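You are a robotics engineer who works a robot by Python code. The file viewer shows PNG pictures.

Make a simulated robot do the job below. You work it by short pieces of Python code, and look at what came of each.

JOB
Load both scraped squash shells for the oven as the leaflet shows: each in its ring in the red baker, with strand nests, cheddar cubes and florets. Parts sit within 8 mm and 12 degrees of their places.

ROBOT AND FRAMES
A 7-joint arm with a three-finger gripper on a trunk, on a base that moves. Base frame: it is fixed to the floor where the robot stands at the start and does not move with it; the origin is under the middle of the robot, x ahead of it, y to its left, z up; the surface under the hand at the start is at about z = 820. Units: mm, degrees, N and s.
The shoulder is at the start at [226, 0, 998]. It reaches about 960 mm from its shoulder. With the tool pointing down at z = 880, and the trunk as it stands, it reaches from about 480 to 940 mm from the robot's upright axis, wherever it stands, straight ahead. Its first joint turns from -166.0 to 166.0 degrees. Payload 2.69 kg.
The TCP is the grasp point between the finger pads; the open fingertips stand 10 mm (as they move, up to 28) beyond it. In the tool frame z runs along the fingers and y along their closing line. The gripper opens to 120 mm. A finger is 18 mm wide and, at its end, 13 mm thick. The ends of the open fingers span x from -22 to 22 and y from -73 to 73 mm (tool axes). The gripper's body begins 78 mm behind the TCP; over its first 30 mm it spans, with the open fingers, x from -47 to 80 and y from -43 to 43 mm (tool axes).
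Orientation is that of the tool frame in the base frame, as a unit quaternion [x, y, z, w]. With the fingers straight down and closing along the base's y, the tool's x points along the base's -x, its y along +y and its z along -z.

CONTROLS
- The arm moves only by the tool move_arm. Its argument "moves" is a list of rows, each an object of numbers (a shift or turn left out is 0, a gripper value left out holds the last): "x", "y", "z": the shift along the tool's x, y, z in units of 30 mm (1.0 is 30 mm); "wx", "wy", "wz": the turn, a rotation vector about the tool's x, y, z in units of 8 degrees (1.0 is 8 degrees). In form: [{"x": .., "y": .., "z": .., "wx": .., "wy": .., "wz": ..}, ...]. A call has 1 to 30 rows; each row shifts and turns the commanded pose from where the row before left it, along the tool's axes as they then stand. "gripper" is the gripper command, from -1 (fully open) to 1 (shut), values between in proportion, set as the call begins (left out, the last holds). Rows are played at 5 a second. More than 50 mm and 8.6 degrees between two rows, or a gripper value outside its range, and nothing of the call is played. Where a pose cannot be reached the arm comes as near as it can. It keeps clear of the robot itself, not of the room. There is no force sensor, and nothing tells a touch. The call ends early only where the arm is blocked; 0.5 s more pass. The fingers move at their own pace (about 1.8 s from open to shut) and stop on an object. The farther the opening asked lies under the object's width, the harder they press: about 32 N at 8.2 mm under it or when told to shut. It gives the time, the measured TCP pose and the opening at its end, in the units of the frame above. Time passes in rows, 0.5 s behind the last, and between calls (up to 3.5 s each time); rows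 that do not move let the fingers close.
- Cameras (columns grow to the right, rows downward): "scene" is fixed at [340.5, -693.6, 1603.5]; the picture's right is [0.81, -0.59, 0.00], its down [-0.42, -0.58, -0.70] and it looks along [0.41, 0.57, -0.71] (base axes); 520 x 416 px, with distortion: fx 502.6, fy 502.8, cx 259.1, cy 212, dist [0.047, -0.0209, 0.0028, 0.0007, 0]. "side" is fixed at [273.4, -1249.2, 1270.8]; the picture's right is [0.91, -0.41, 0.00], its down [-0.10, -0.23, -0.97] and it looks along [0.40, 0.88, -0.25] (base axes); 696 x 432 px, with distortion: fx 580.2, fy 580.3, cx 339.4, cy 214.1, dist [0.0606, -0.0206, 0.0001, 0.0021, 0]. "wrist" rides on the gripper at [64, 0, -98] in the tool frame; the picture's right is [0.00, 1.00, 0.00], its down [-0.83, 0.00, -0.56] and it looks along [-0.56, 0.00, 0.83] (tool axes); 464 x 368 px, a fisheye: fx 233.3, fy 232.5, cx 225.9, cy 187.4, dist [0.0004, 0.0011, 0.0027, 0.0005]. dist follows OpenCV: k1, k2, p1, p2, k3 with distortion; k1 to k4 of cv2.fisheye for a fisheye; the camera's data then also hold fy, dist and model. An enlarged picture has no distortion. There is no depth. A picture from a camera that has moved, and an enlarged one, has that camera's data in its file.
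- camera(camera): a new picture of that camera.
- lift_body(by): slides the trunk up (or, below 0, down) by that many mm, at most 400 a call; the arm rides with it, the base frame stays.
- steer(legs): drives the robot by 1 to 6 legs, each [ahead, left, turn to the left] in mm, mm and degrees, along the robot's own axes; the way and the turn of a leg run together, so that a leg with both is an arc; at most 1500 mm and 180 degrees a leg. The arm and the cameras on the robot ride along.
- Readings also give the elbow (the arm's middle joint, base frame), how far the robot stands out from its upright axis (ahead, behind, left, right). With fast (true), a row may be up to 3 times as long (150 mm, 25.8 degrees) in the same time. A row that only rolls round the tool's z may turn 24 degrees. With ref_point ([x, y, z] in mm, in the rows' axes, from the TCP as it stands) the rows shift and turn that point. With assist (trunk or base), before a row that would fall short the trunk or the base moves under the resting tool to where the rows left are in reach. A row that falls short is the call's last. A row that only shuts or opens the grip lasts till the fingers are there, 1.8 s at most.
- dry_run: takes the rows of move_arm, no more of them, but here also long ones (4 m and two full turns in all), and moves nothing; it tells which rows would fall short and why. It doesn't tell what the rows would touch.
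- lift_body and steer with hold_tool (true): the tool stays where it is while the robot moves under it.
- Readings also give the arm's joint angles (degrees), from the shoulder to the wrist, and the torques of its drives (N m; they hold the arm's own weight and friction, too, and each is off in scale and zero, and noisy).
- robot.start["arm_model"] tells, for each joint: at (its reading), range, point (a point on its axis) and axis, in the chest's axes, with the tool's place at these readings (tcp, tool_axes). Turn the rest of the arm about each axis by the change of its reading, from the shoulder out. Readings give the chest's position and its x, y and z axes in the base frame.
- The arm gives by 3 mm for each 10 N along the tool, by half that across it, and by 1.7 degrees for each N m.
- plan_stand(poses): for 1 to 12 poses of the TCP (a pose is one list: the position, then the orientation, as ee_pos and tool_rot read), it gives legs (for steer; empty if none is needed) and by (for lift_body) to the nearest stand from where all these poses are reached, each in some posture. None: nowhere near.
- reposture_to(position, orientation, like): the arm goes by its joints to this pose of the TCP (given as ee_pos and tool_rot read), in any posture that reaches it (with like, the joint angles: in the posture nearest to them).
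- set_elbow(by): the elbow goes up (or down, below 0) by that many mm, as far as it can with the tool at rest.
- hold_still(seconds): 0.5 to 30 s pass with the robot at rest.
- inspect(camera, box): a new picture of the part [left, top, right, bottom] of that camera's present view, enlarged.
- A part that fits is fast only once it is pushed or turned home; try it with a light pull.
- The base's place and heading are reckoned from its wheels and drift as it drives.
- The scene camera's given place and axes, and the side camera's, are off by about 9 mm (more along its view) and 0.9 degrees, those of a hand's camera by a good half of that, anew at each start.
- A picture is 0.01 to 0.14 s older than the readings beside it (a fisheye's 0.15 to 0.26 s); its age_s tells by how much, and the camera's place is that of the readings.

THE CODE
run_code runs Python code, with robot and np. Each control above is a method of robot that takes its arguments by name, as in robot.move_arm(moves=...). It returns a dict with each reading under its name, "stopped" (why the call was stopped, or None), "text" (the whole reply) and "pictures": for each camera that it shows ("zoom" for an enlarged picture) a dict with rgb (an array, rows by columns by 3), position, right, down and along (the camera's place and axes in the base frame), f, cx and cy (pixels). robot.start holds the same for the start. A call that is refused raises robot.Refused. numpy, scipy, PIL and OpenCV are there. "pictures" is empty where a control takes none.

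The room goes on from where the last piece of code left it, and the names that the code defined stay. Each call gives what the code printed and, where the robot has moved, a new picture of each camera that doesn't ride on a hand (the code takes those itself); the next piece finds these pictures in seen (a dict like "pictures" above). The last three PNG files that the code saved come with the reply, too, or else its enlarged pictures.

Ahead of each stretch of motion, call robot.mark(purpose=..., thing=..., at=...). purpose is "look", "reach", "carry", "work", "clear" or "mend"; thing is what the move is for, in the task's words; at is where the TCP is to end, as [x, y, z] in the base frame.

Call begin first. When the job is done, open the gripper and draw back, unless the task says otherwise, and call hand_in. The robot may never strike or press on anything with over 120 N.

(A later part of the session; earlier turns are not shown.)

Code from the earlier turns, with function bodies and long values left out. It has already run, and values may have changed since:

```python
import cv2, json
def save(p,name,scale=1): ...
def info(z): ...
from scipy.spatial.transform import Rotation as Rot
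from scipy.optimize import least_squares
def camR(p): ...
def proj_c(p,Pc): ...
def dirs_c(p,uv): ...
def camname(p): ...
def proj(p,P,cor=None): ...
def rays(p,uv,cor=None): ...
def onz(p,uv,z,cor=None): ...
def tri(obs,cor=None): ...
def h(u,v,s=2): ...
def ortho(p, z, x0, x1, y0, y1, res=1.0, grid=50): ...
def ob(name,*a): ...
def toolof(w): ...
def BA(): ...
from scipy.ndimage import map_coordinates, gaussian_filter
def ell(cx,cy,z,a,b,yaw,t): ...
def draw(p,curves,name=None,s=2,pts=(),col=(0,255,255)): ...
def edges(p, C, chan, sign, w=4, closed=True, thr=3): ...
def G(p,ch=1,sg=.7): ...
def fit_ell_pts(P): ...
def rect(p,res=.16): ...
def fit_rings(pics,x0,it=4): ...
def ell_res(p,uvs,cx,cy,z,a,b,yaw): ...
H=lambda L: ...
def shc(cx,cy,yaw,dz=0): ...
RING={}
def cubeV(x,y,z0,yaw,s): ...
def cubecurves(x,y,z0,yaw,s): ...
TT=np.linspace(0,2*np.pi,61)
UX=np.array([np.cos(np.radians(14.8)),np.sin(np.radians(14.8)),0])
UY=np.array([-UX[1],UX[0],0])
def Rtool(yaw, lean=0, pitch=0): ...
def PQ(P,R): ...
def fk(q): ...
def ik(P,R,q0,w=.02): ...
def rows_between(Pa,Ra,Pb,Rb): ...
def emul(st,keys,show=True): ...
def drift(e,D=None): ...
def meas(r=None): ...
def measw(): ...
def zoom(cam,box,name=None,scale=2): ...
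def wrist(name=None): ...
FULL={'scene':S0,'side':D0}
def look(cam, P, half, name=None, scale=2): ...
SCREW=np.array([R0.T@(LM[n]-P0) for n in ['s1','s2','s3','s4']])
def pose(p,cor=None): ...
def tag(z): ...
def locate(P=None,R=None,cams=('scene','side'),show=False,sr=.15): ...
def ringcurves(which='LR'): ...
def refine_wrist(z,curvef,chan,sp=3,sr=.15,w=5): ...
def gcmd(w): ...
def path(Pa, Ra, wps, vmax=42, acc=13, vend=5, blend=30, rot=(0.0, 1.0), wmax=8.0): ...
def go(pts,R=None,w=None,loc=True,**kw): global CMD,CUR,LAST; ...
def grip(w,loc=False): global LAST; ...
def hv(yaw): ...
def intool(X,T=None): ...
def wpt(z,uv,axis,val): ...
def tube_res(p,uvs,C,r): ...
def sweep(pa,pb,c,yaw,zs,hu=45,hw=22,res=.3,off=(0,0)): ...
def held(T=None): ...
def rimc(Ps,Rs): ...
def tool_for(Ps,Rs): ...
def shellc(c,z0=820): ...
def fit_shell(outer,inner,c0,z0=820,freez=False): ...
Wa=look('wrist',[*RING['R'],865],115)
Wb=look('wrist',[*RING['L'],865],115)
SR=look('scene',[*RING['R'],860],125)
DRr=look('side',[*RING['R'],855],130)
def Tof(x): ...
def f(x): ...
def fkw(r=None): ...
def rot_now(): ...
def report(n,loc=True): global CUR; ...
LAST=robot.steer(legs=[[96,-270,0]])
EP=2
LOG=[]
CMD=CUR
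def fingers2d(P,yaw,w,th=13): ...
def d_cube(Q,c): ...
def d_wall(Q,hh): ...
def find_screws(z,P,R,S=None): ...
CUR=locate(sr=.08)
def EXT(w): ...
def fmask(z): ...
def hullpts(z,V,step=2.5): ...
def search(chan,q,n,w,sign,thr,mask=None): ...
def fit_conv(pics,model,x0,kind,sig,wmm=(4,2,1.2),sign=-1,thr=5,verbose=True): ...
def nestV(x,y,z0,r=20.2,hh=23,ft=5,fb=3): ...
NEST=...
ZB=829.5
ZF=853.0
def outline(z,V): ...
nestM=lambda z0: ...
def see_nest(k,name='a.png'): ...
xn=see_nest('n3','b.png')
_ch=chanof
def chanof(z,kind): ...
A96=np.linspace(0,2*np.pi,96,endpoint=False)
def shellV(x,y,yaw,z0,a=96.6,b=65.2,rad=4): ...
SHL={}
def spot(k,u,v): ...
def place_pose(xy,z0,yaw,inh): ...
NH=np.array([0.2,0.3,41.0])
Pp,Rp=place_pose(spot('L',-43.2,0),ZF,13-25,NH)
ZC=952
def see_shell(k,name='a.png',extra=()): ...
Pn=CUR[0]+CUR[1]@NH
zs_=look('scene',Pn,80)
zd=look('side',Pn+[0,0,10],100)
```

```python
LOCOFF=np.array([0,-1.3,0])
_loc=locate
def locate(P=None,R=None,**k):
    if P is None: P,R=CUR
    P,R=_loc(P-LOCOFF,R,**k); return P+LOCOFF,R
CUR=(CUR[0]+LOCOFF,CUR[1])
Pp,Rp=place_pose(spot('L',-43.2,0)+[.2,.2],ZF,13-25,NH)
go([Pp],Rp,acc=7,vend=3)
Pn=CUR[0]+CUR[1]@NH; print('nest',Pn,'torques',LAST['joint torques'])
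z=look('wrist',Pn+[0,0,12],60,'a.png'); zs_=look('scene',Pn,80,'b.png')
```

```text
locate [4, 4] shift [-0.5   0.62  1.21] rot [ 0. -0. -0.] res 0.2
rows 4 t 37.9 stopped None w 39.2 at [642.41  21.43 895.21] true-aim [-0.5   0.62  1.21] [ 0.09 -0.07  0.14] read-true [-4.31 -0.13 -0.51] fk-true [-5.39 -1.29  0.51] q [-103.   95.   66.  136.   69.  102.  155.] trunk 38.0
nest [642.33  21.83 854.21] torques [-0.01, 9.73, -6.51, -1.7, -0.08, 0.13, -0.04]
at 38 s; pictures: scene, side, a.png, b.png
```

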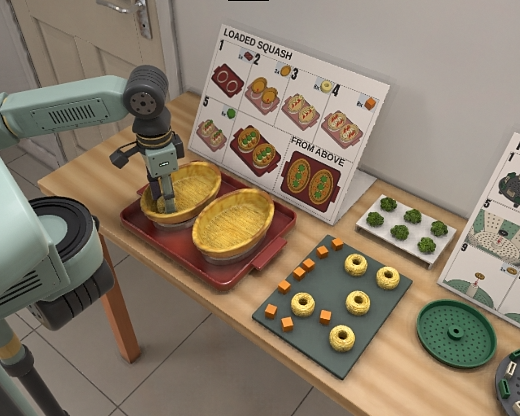

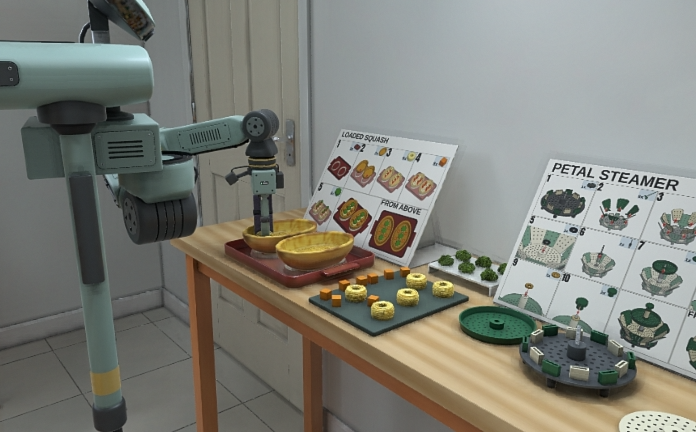

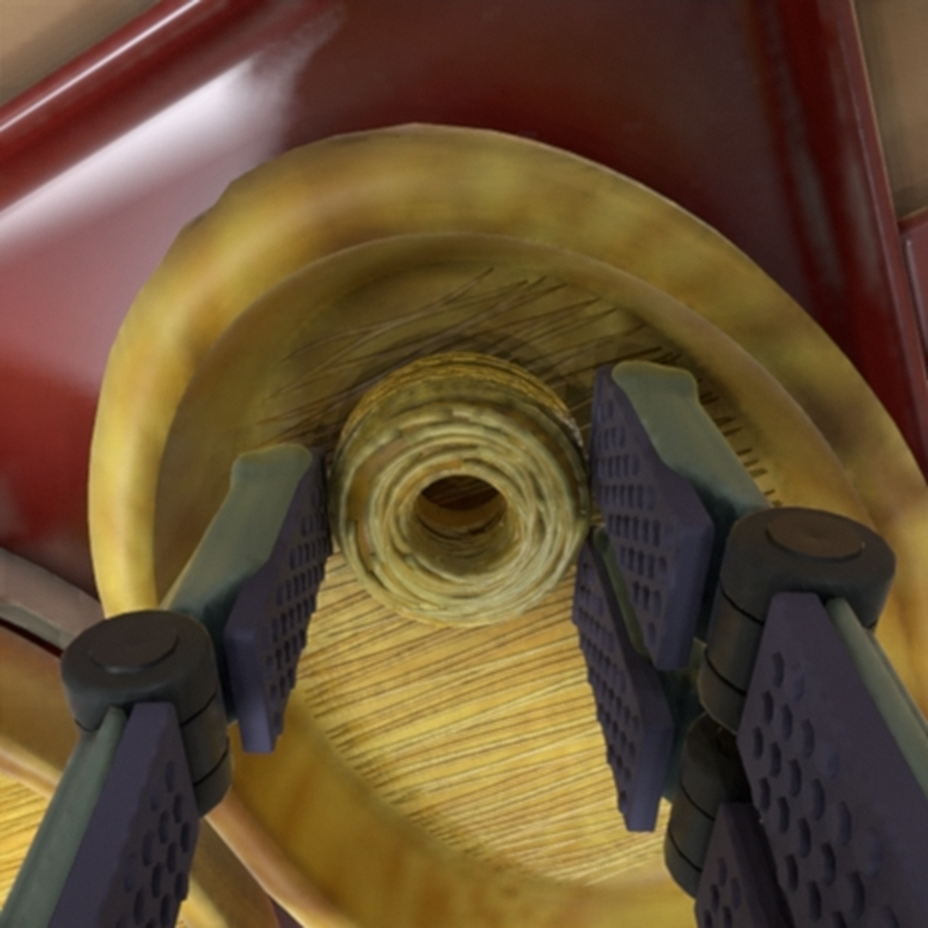

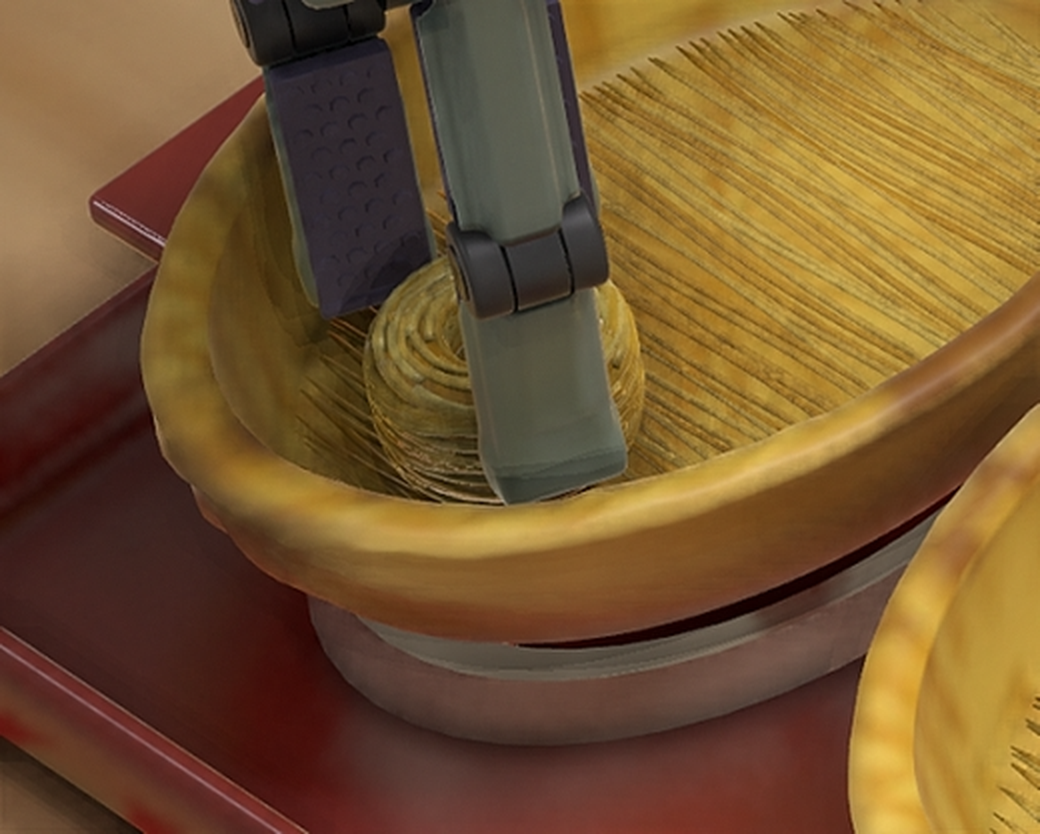

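```python
def shift_between(za,zb,P,rad):
    # image shift of the patch round P between two pictures from about the same pose, in mm
    ua=proj(za,P)[0]; ub=proj(zb,P)[0]; sc=za['f']/((np.array(P)-pose(za)[0])@pose(za)[1][:,2]); r=int(rad*sc)
    A=cv2.getRectSubPix(za['rgb'].astype(np.float32).mean(2),(2*r+1,2*r+1),tuple(map(float,ua))); m=int(4*sc); B=cv2.getRectSubPix(zb['rgb'].astype(np.float32).mean(2),(2*(r+m)+1,2*(r+m)+1),tuple(map(float,ub)))
    c=cv2.matchTemplate(B,A,cv2.TM_CCOEFF_NORMED); j,i=np.unravel_index(c.argmax(),c.shape); return np.array([i-m,j-m])/sc,round(float(c.max()),2)
robot.mark(purpose='clear',thing='strand nest in the left squash shell',at=[*CUR[0][:2].round(0).tolist(),ZC])
grip(45,loc=True); z2=look('wrist',Pn+[0,0,12],60); print('nest moved in picture',shift_between(z,z2,Pn+[0,0,22],12))
PLACED={('L',-1):Pn}
def reach_nest(k,yaw):
    robot.mark(purpose='reach',thing='strand nest',at=[*NEST[k].round(0).tolist(),870])
    go([[*CUR[0][:2],ZC-6],[*NEST[k],ZC-6],[*NEST[k],895]],Rtool(yaw),blend=[24,40],rot=(.1,.9))
    return see_nest(k)
xn=reach_nest('n1',55)
zs_=look('scene',[*spot('L',0,0),865],110); draw(zs_,[outline(zs_,nestM(ZF)([*Pn[:2],0]))],'b.png')
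```

```text
locate [4, 4] shift [-0.19 -0.17 -1.38] rot [ 0.01 -0.01 -0.  ] res 0.21
rows 1 t 38.7 stopped None w 45.1 at [642.22  21.26 893.84] true-aim [-0.19 -0.17 -1.38] [-0.12 -0.04 -0.48] read-true [-4.72 -0.16  0.96] fk-true [-5.09 -1.21  0.53] q [-103.   95.   66.  136.   69.  102.  156.] trunk 38.0
nest moved in picture (array([-0.29, -0.29]), 0.99)
locate [0, 0] shift [0. 0. 0.] rot [0. 0. 0.] res None
rows 14 t 41.8 stopped None w 45.1 at [ 718.3 -320.8  895. ] true-aim [0. 0. 0.] [0.11 0.23 0.05] read-true [-4.5 -0.1 -0.9] fk-true [-5.21 -2.3  -0.51] q [-39. 108.  77. 125.  68.  90.  36.] trunk 38.0
  fit [ 719.6  -319.45    0.15] n [231] med 0.1
  nest seen off by [1.3  1.35]
at 42 s; pictures: scene, side, a.png, b.png
```

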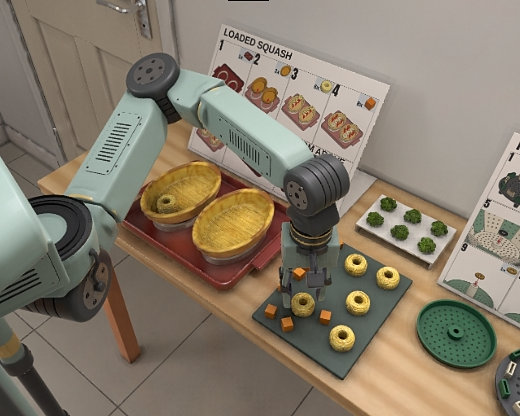

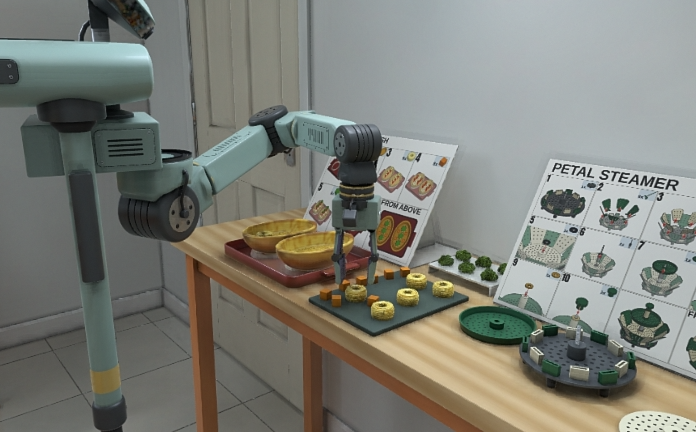

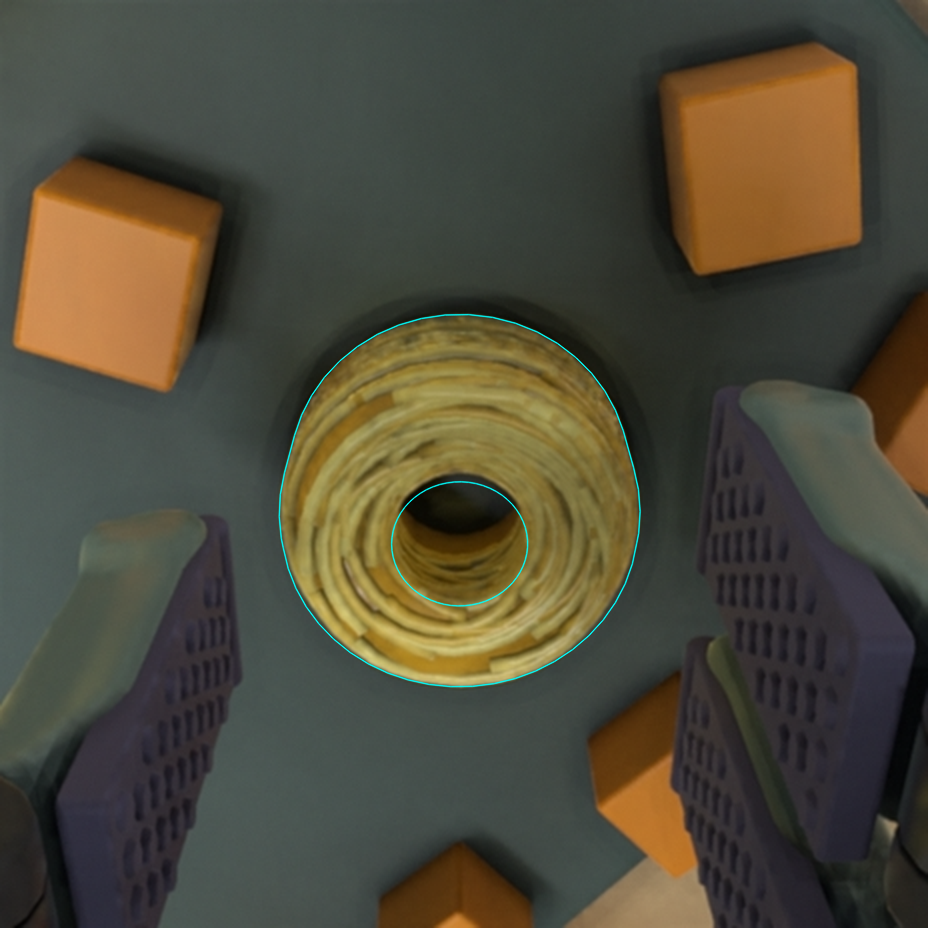

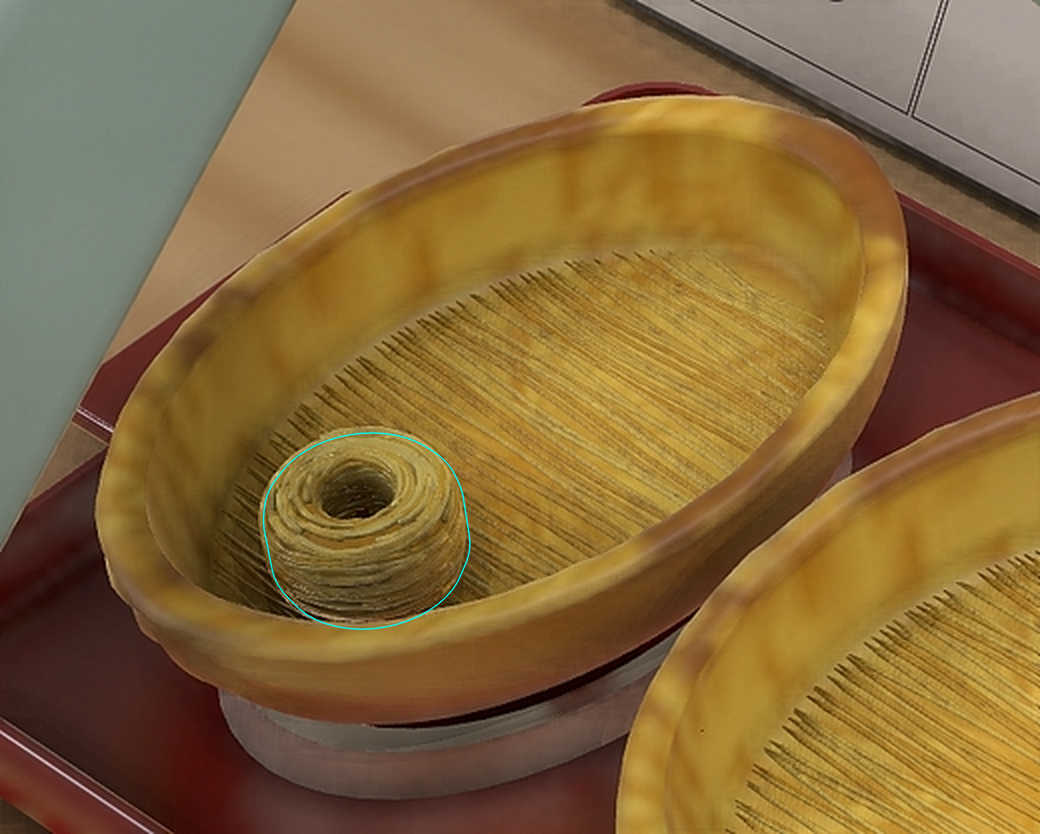

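```python
ZF=853.8
FKC=[]  # (position, yaw, fk minus true)
def yawof(R): return np.degrees(np.arctan2(-R[1,0],-R[0,0]))
for i,(aim,cur,_,_,r,ep,loc) in enumerate(LOG[:-1]):
    Pt=cur[0]+(LOCOFF if i<5 else 0); FKC.append((Pt,yawof(cur[1]),fkw(r)[0]-Pt))
for f_ in FKC: print(f_[0],round(f_[1]),f_[2])
def fkcorr(P,yaw):
    w=np.array([1/(30**2+np.sum((P-p)**2)+(1.5*((yaw-y+180)%360-180))**2)**2 for p,y,_ in FKC]); return (w[:,None]*np.array([c for _,_,c in FKC])).sum(0)/w.sum()
SCREWS=[SCREW]
def locate(P,R,sp=1.0):
    obs=[]; Pq=P-LOCOFF
    for c in ('scene','side'):
        for S in SCREWS:
            o=pose(FULL[c])[0]; v=o-(Pq+R@S.mean(0))
            if np.sign(S[0,1])*R[:,1]@v/np.linalg.norm(v)<.15: continue
            z=look(c,Pq+R@S.mean(0),62); f=find_screws(z,Pq,R,S)
            if len(f)>=3: obs+=[(z,S[i],q) for i,q in f]
    def f(x):
        r=[]
        for z,s_,q in obs:
            o,d=rays(z,q); r+=list(np.cross(d[0],Pq+x+R@s_-o)/.35)
        return np.r_[r,x/sp]
    s=least_squares(f,np.zeros(3),loss='soft_l1'); n=[sum(camname(z)==c for z,_,_ in obs) for c in ('scene','side')]
    res=round(float(np.abs(s.fun[:-3]).max()*.35),2) if obs else None
    if obs and (res>1.2 or np.abs(s.x).max()>4): print('  screw fix doubtful',s.x,res); return P,[0,0],None
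    return P+s.x,n,res
def report(n,loc=True):
    global CUR
    aim=CUR; P,R=meas()
    if LAST['stopped']: print(LAST['text'])
    R=rot_now(); pf=fkw()[0]; Pe=pf-fkcorr(pf,yawof(R)); CUR=(Pe,R); nn=res=None
    if loc:
        Pl,nn,res=locate(Pe,R); CUR=(Pl,R)
        if min(nn)>=3: FKC.append((Pl,yawof(R),pf-Pl))
    print('rows',n,'t',LAST['t'],'stop',LAST['stopped'],'w',LAST['grip_width'],'at',CUR[0],'true-aim',CUR[0]-aim[0],np.degrees(Rot.from_matrix(CUR[1]@aim[1].T).as_rotvec()).round(1),'screws',nn,res,CUR[0]-Pe,'q',np.round(LAST['joint angles']).astype(int).tolist(),'trunk',LAST['trunk travel left (down, up)'][1])
    LOG.append((aim,CUR,CMD,meas(),LAST,EP,loc))
report(0); xn=see_nest('n1',None)
def pick_nest(k,xn,yaw):
    global NH
    go([[*xn,870.3]],Rtool(yaw),w=49)
    grip(35.5,loc=True); xn=see_nest(k,'b.png'); NH=intool([*xn,ZB]); print('in tool',NH)
    assert 37.5<LAST['grip_width']<41.5
def carry_nest(k,u,yaw):
    Pp,Rp=place_pose(spot(k,u,0),ZF,yaw,NH)
    robot.mark(purpose='carry',thing='strand nest into the %s squash shell'%{'L':'left','R':'right'}[k],at=Pp.round(0).tolist())
    go([[*CUR[0][:2],ZC+2],[*Pp[:2],ZC+2],Pp+[0,0,24]],Rp,blend=[45,30],rot=(.15,.85))
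    return see_shell(k)
pick_nest('n1',xn,55)
off=carry_nest('L',43.2,13+25)
```

```text
[ 751.86 -298.57  986.29] 15 [-2.68 -0.37  1.28]
[ 794.96 -313.2   897.65] 5 [-3.26 -1.28  1.48]
[ 794.49 -310.84  869.44] 5 [-3.37 -1.28  1.16]
[ 794.69 -310.54  870.5 ] 5 [-3.45 -1.17  1.13]
[644.31  19.64 915.05] -12 [-4.86 -1.25  0.84]
[642.41  21.43 895.21] -12 [-5.39 -1.29  0.51]
[642.22  21.26 893.84] -12 [-5.09 -1.21  0.53]
rows 0 t 41.8 stop None w 45.1 at [ 716.31 -322.05  893.23] true-aim [-1.99 -1.25 -1.77] [0. 0. 0.] screws [0, 0] None [0. 0. 0.] q [-39, 108, 77, 125, 68, 90, 36] trunk 38.0
  fit [ 717.18 -321.46   -0.12] n [231] med 0.09
  nest seen off by [-1.12 -0.66]
rows 3 t 42.8 stop None w 49.3 at [ 719.26 -320.55  872.21] true-aim [2.07 0.91 1.91] [-0.2 -0.3 -0. ] screws [0, 0] None [0. 0. 0.] q [-39, 106, 80, 127, 71, 88, 36] trunk 38.0
rows 1 t 43.5 stop None w 39.4 at [ 719.55 -319.97  872.21] true-aim [0.3  0.58 0.  ] [-0.  0.  0.] screws [0, 0] None [0. 0. 0.] q [-39, 106, 80, 127, 71, 88, 36] trunk 38.0
  fit [ 718.53 -321.23    0.16] n [154] med 0.06
  nest seen off by [ 0.23 -0.43]
in tool [ 1.6   0.37 42.71]
rows 14 t 47.0 stop None w 36.4 at [729.1   41.48 920.42] true-aim [ 0.85  0.41 -0.09] [ 0.1  0.2 -0.1] screws [4, 4] 0.29 [-1.45 -0.31 -0.62] q [-92, 104, 72, 120, 69, 98, 111] trunk 38.0
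  fit [684.59  30.95] n [188] med 0.57
  shell seen off by [-0.08  0.29]
at 47 s; pictures: scene, side, b.png, a.png
```

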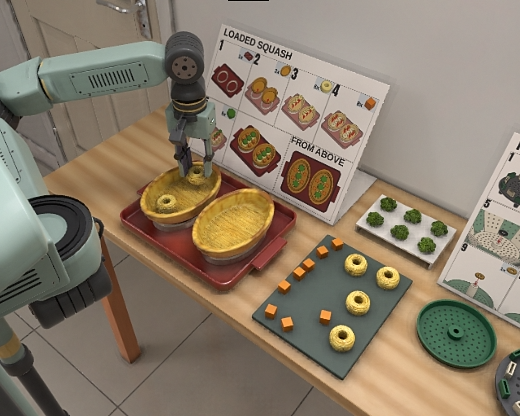

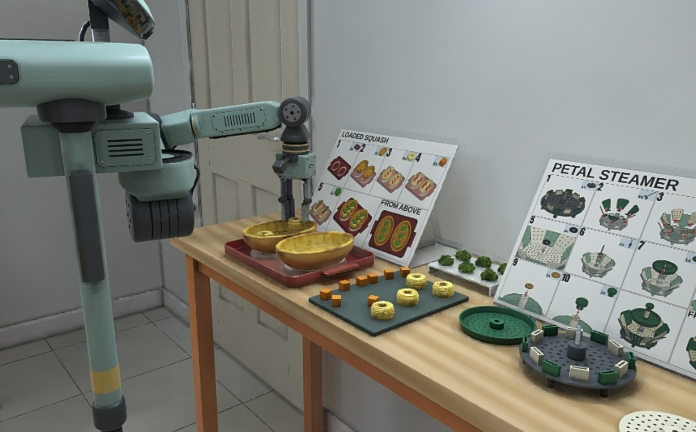

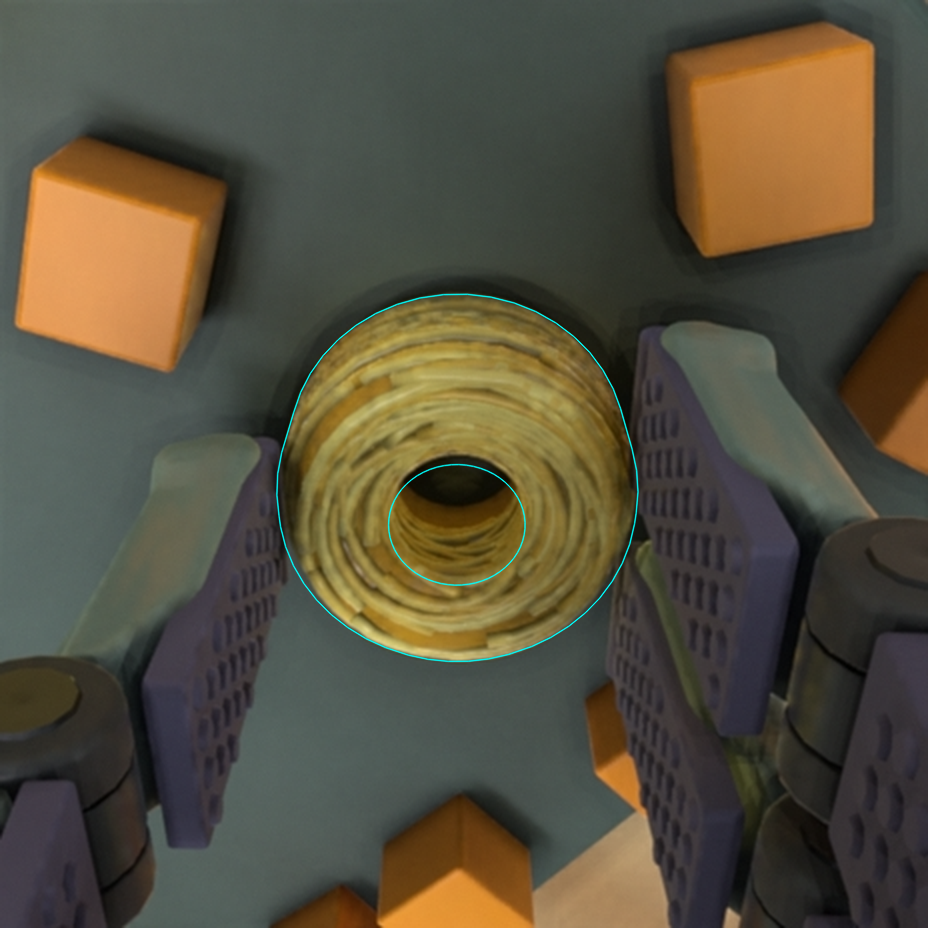

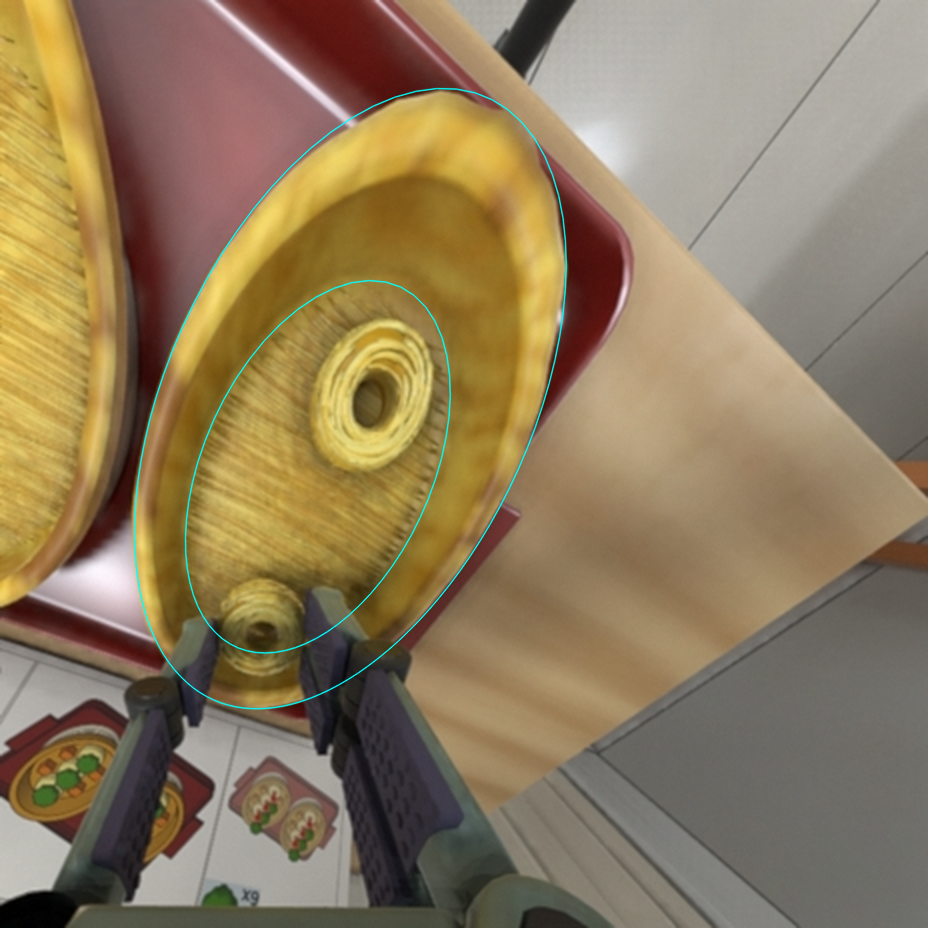

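```python
Pn=CUR[0]+CUR[1]@NH; print(Pn); zs_=look('scene',Pn+[0,0,10],60); zd=look('side',Pn+[0,0,15],80); zw=look('wrist',Pn+[0,0,12],48)
for z_,n in ((zs_,'a.png'),(zd,'b.png'),(zw,'c.png')): draw(z_,[outline(z_,nestM(Pn[2])([*Pn[:2],0]))],n)
```

```text
[727.49  40.87 877.72]
at 47 s; pictures: a.png, b.png, c.png
```

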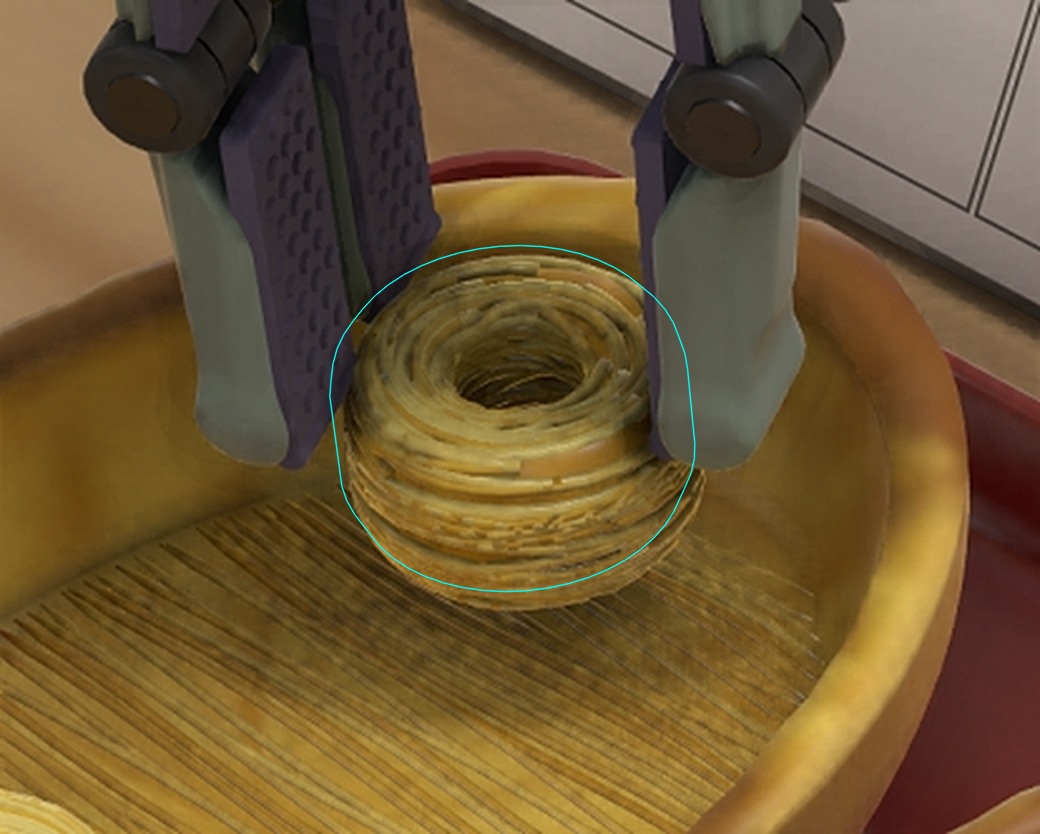

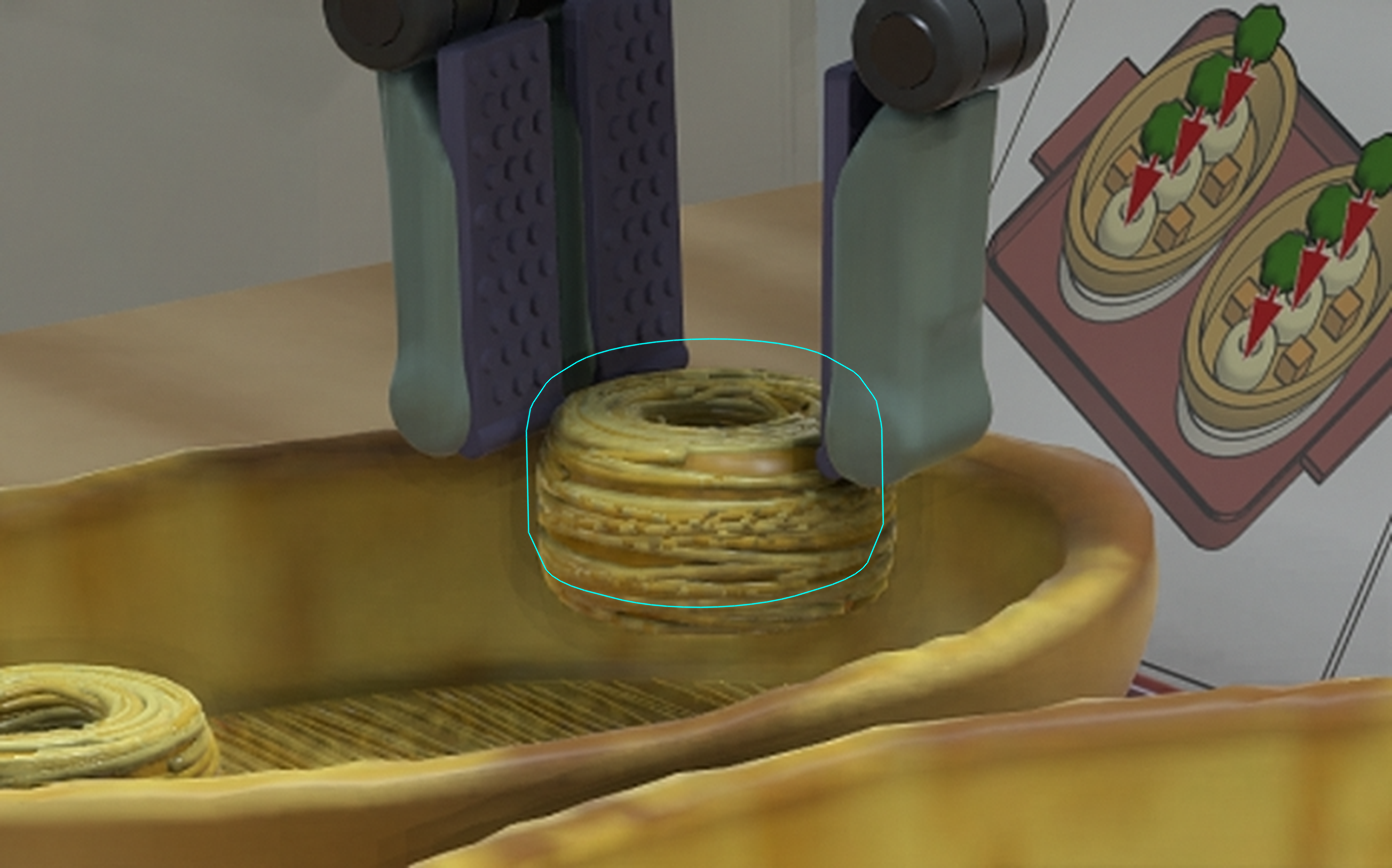

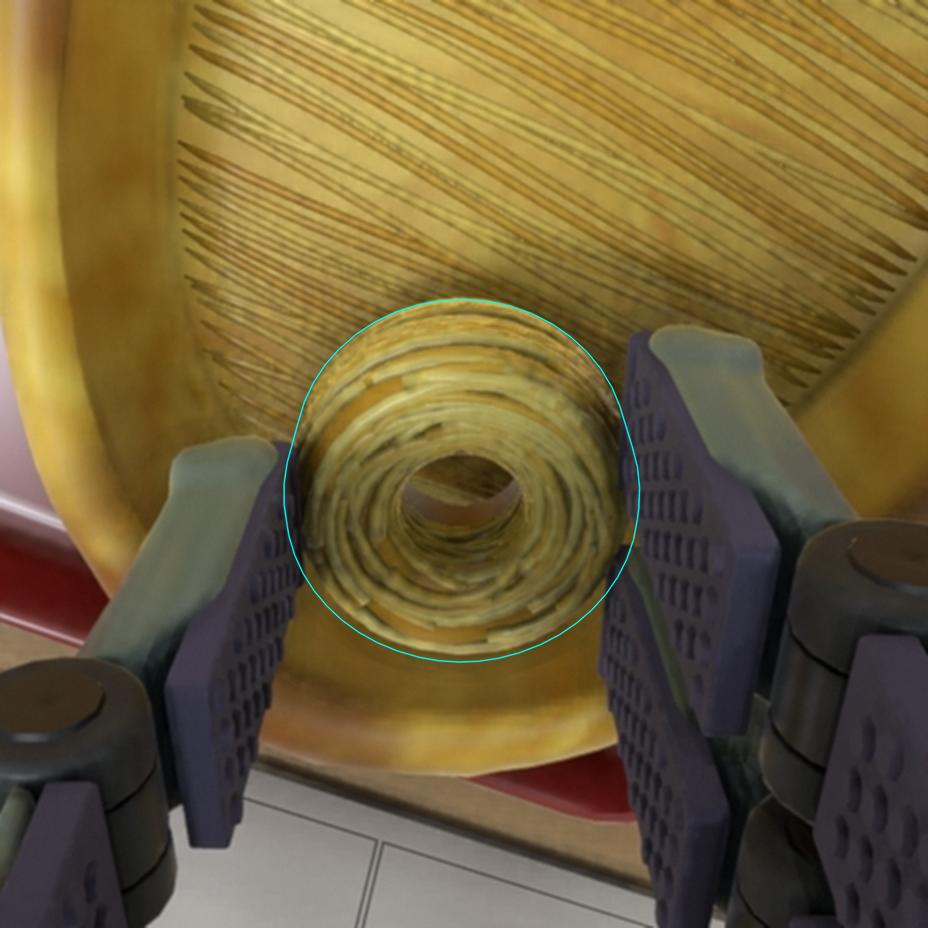

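```python
NH=np.array([0.0,0.3,46.0])
def set_nest(k,i,u,yaw,off=(0,0)):
    Pp,Rp=place_pose(spot(k,u,0)+np.array(off),ZF,yaw,NH)
    go([Pp],Rp,acc=7,vend=3); Pn=CUR[0]+CUR[1]@NH; print('nest',Pn,'aim',spot(k,u,0)); PLACED[(k,i)]=Pn
set_nest('L',1,43.2,38)
z=look('wrist',PLACED[('L',1)]+[0,0,12],55,'a.png'); zd=look('side',PLACED[('L',1)]+[0,0,15],90,'b.png')
```

```text
rows 4 t 48.2 stop None w 36.4 at [725.98  39.38 900.54] true-aim [-0.96 -0.77  0.74] [0.1 0.2 0.1] screws [3, 4] 0.26 [-0.66 -0.12  0.23] q [-92, 102, 74, 122, 71, 97, 110] trunk 38.0
nest [725.67  39.67 854.54] aim [726.76  40.38]
at 48 s; pictures: scene, side, a.png, b.png
```

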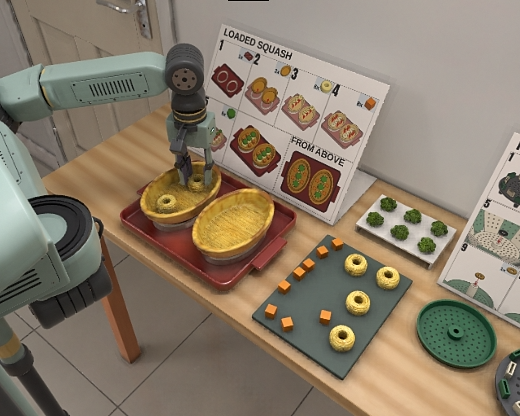

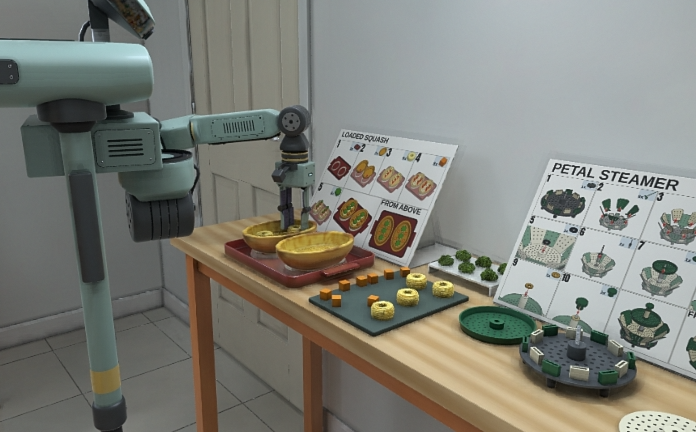

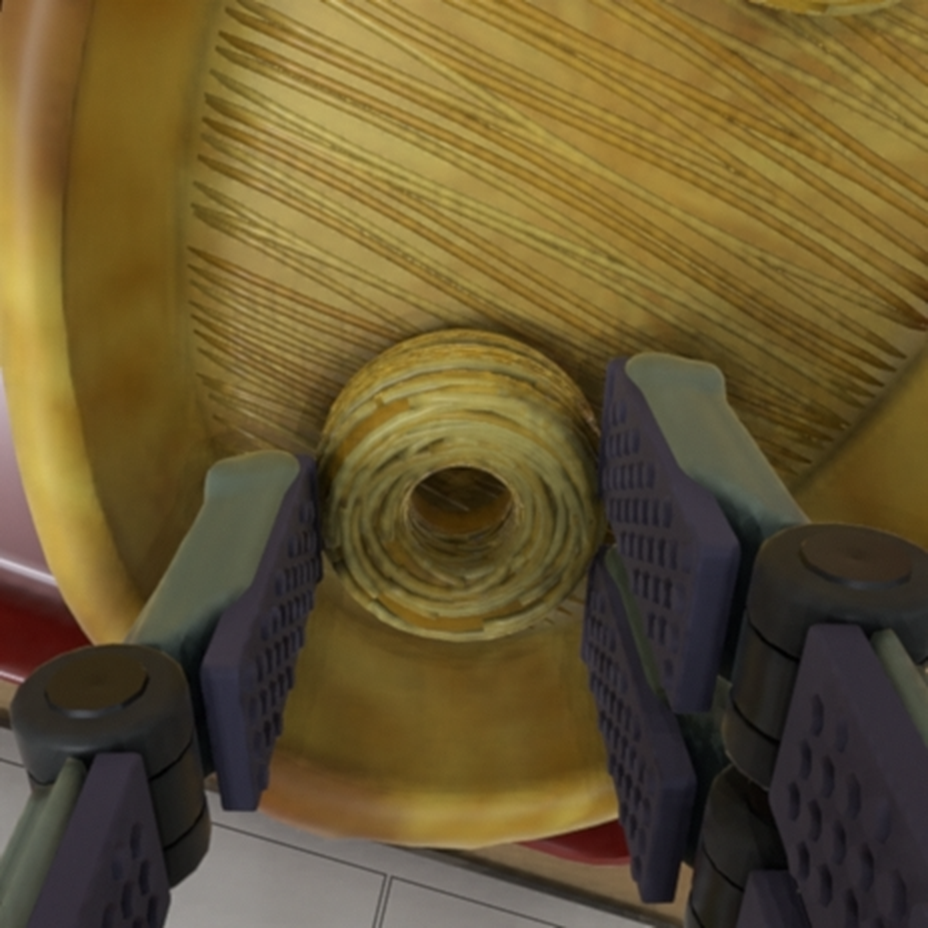

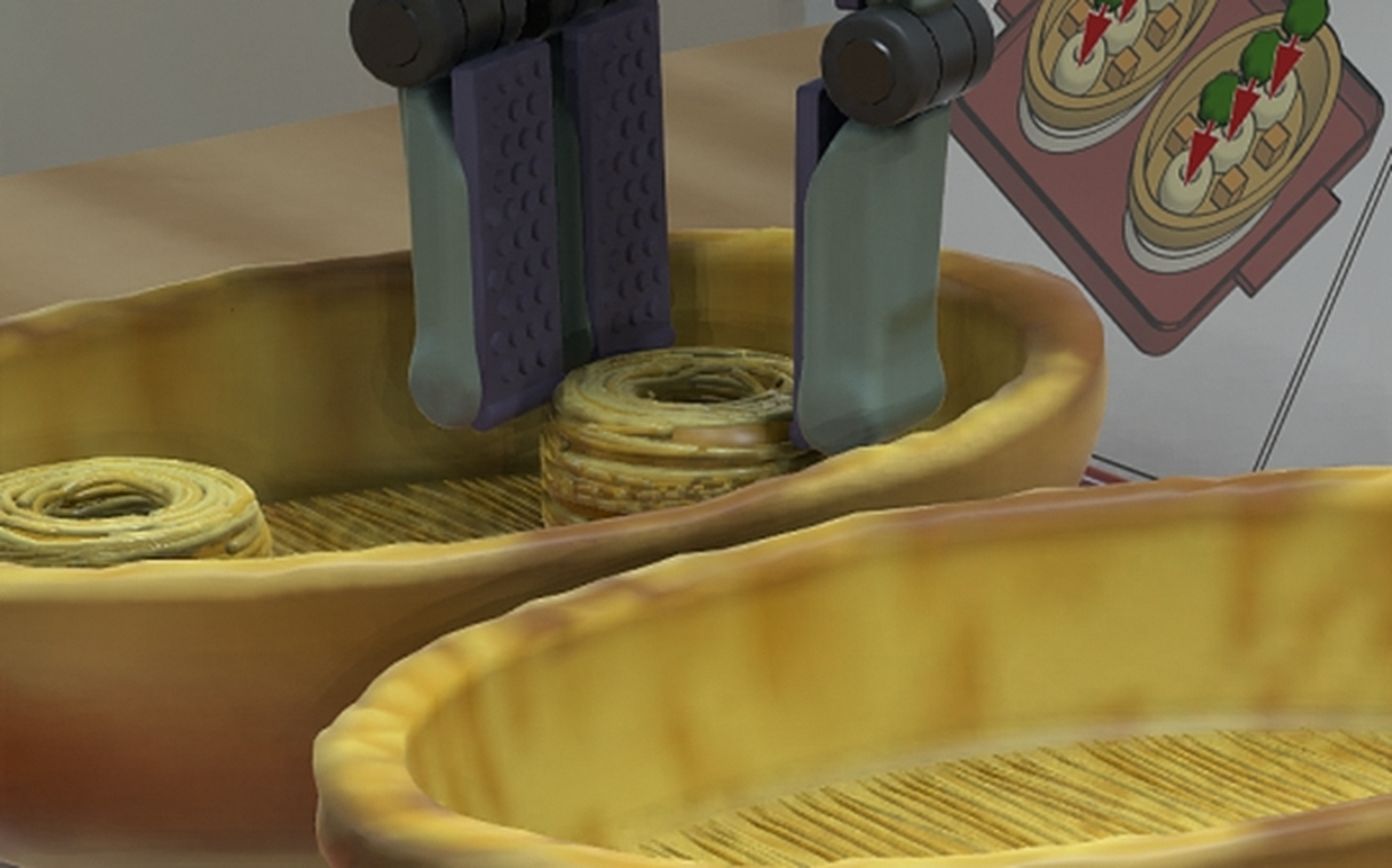

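```python
def release(w,thing):
    robot.mark(purpose='clear',thing=thing,at=[*CUR[0][:2].round(0).tolist(),ZC]); grip(w,loc=True)
release(45,'strand nest in the left squash shell')
xn=reach_nest('n4',13)
for aim,cur,cmd,m,r,ep,loc in LOG: print(r['t'],cur[0].round(0),round(yawof(cur[1])),'true-CMD',cur[0]-cmd[0],np.degrees(Rot.from_matrix(cur[1]@cmd[1].T).as_rotvec()),'true-aim',cur[0]-aim[0])
zs_=look('scene',[*spot('L',0,0),865],110); draw(zs_,[outline(zs_,nestM(ZF)([*P[:2],0])) for P in PLACED.values()],'b.png')
```

```text
rows 1 t 48.8 stop None w 44.8 at [725.96  39.66 899.33] true-aim [-0.03  0.29 -1.2 ] [0. 0. 0.] screws [3, 4] 0.35 [ 0.45 -0.28  0.02] q [-93, 102, 74, 122, 72, 97, 110] trunk 38.0
rows 15 t 52.2 stop None w 44.8 at [ 799.4  -377.76  895.2 ] true-aim [ 0.2  -1.36  0.2 ] [-0.1 -0.2  0. ] screws [4, 4] 0.33 [-1.19  0.47  0.45] q [-27, 108, 83, 106, 71, 91, 86] trunk 38.0
  fit [ 798.37 -377.      0.01] n [234] med 0.09
  nest seen off by [-0.83 -0.6 ]
30.1 [ 752. -297.  986.] 15 true-CMD [ 0.66  1.33 -0.51] [0.01 0.13 0.01] true-aim [ 0.66  1.33 -0.51]
31.6 [ 795. -312.  898.] 5 true-CMD [ 0.73 -0.57  0.53] [0.13 0.15 0.31] true-aim [ 0.46 -1.2   0.65]
32.6 [ 794. -310.  869.] 5 true-CMD [ 0.94 -0.42 -0.02] [0.06 0.02 0.15] true-aim [ 0.3   0.1  -0.56]
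33.7 [ 795. -309.  870.] 5 true-CMD [ 1.14 -0.11  1.04] [-0.   -0.04  0.11] true-aim [0.2  0.3  1.06]
36.9 [644.  21. 915.] -12 true-CMD [ 2.09 -0.07 -0.04] [ 0.09 -0.09  0.22] true-aim [ 1.6   0.33 -0.95]
37.9 [642.  21. 895.] -12 true-CMD [ 1.62 -0.72  1.18] [ 0.18 -0.16  0.36] true-aim [-0.5   0.62  1.21]
38.7 [642.  21. 894.] -12 true-CMD [ 1.43 -0.89 -0.2 ] [ 0.07 -0.21 -0.11] true-aim [-0.19 -0.17 -1.38]
41.8 [ 718. -321.  895.] 55 true-CMD [ 0.75 -1.04 -0.33] [ 0.18  0.03 -0.07] true-aim [0. 0. 0.]
41.8 [ 716. -322.  893.] 55 true-CMD [-1.23 -2.28 -2.1 ] [ 0.18  0.03 -0.07] true-aim [-1.99 -1.25 -1.77]
42.8 [ 719. -321.  872.] 55 true-CMD [ 0.83 -1.3  -0.19] [-0.02 -0.24 -0.07] true-aim [2.07 0.91 1.91]
43.5 [ 720. -320.  872.] 55 true-CMD [ 1.13 -0.72 -0.19] [-0.02 -0.24 -0.03] true-aim [0.3  0.58 0.  ]
47.0 [729.  41. 920.] 38 true-CMD [ 2.   -0.3  -0.39] [ 0.08 -0.07 -0.13] true-aim [ 0.85  0.41 -0.09]
48.2 [726.  39. 901.] 38 true-CMD [ 1.06 -1.03  0.34] [ 0.16  0.09 -0.03] true-aim [-0.96 -0.77  0.74]
48.8 [726.  40. 899.] 38 true-CMD [ 1.03 -0.75 -0.86] [ 0.2   0.09 -0.01] true-aim [-0.03  0.29 -1.2 ]
52.2 [ 799. -378.  895.] 13 true-CMD [ 1.17 -2.1  -2.23] [ 0.12 -0.13  0.03] true-aim [ 0.2  -1.36  0.2 ]
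at 52 s; pictures: scene, side, a.png, b.png
```

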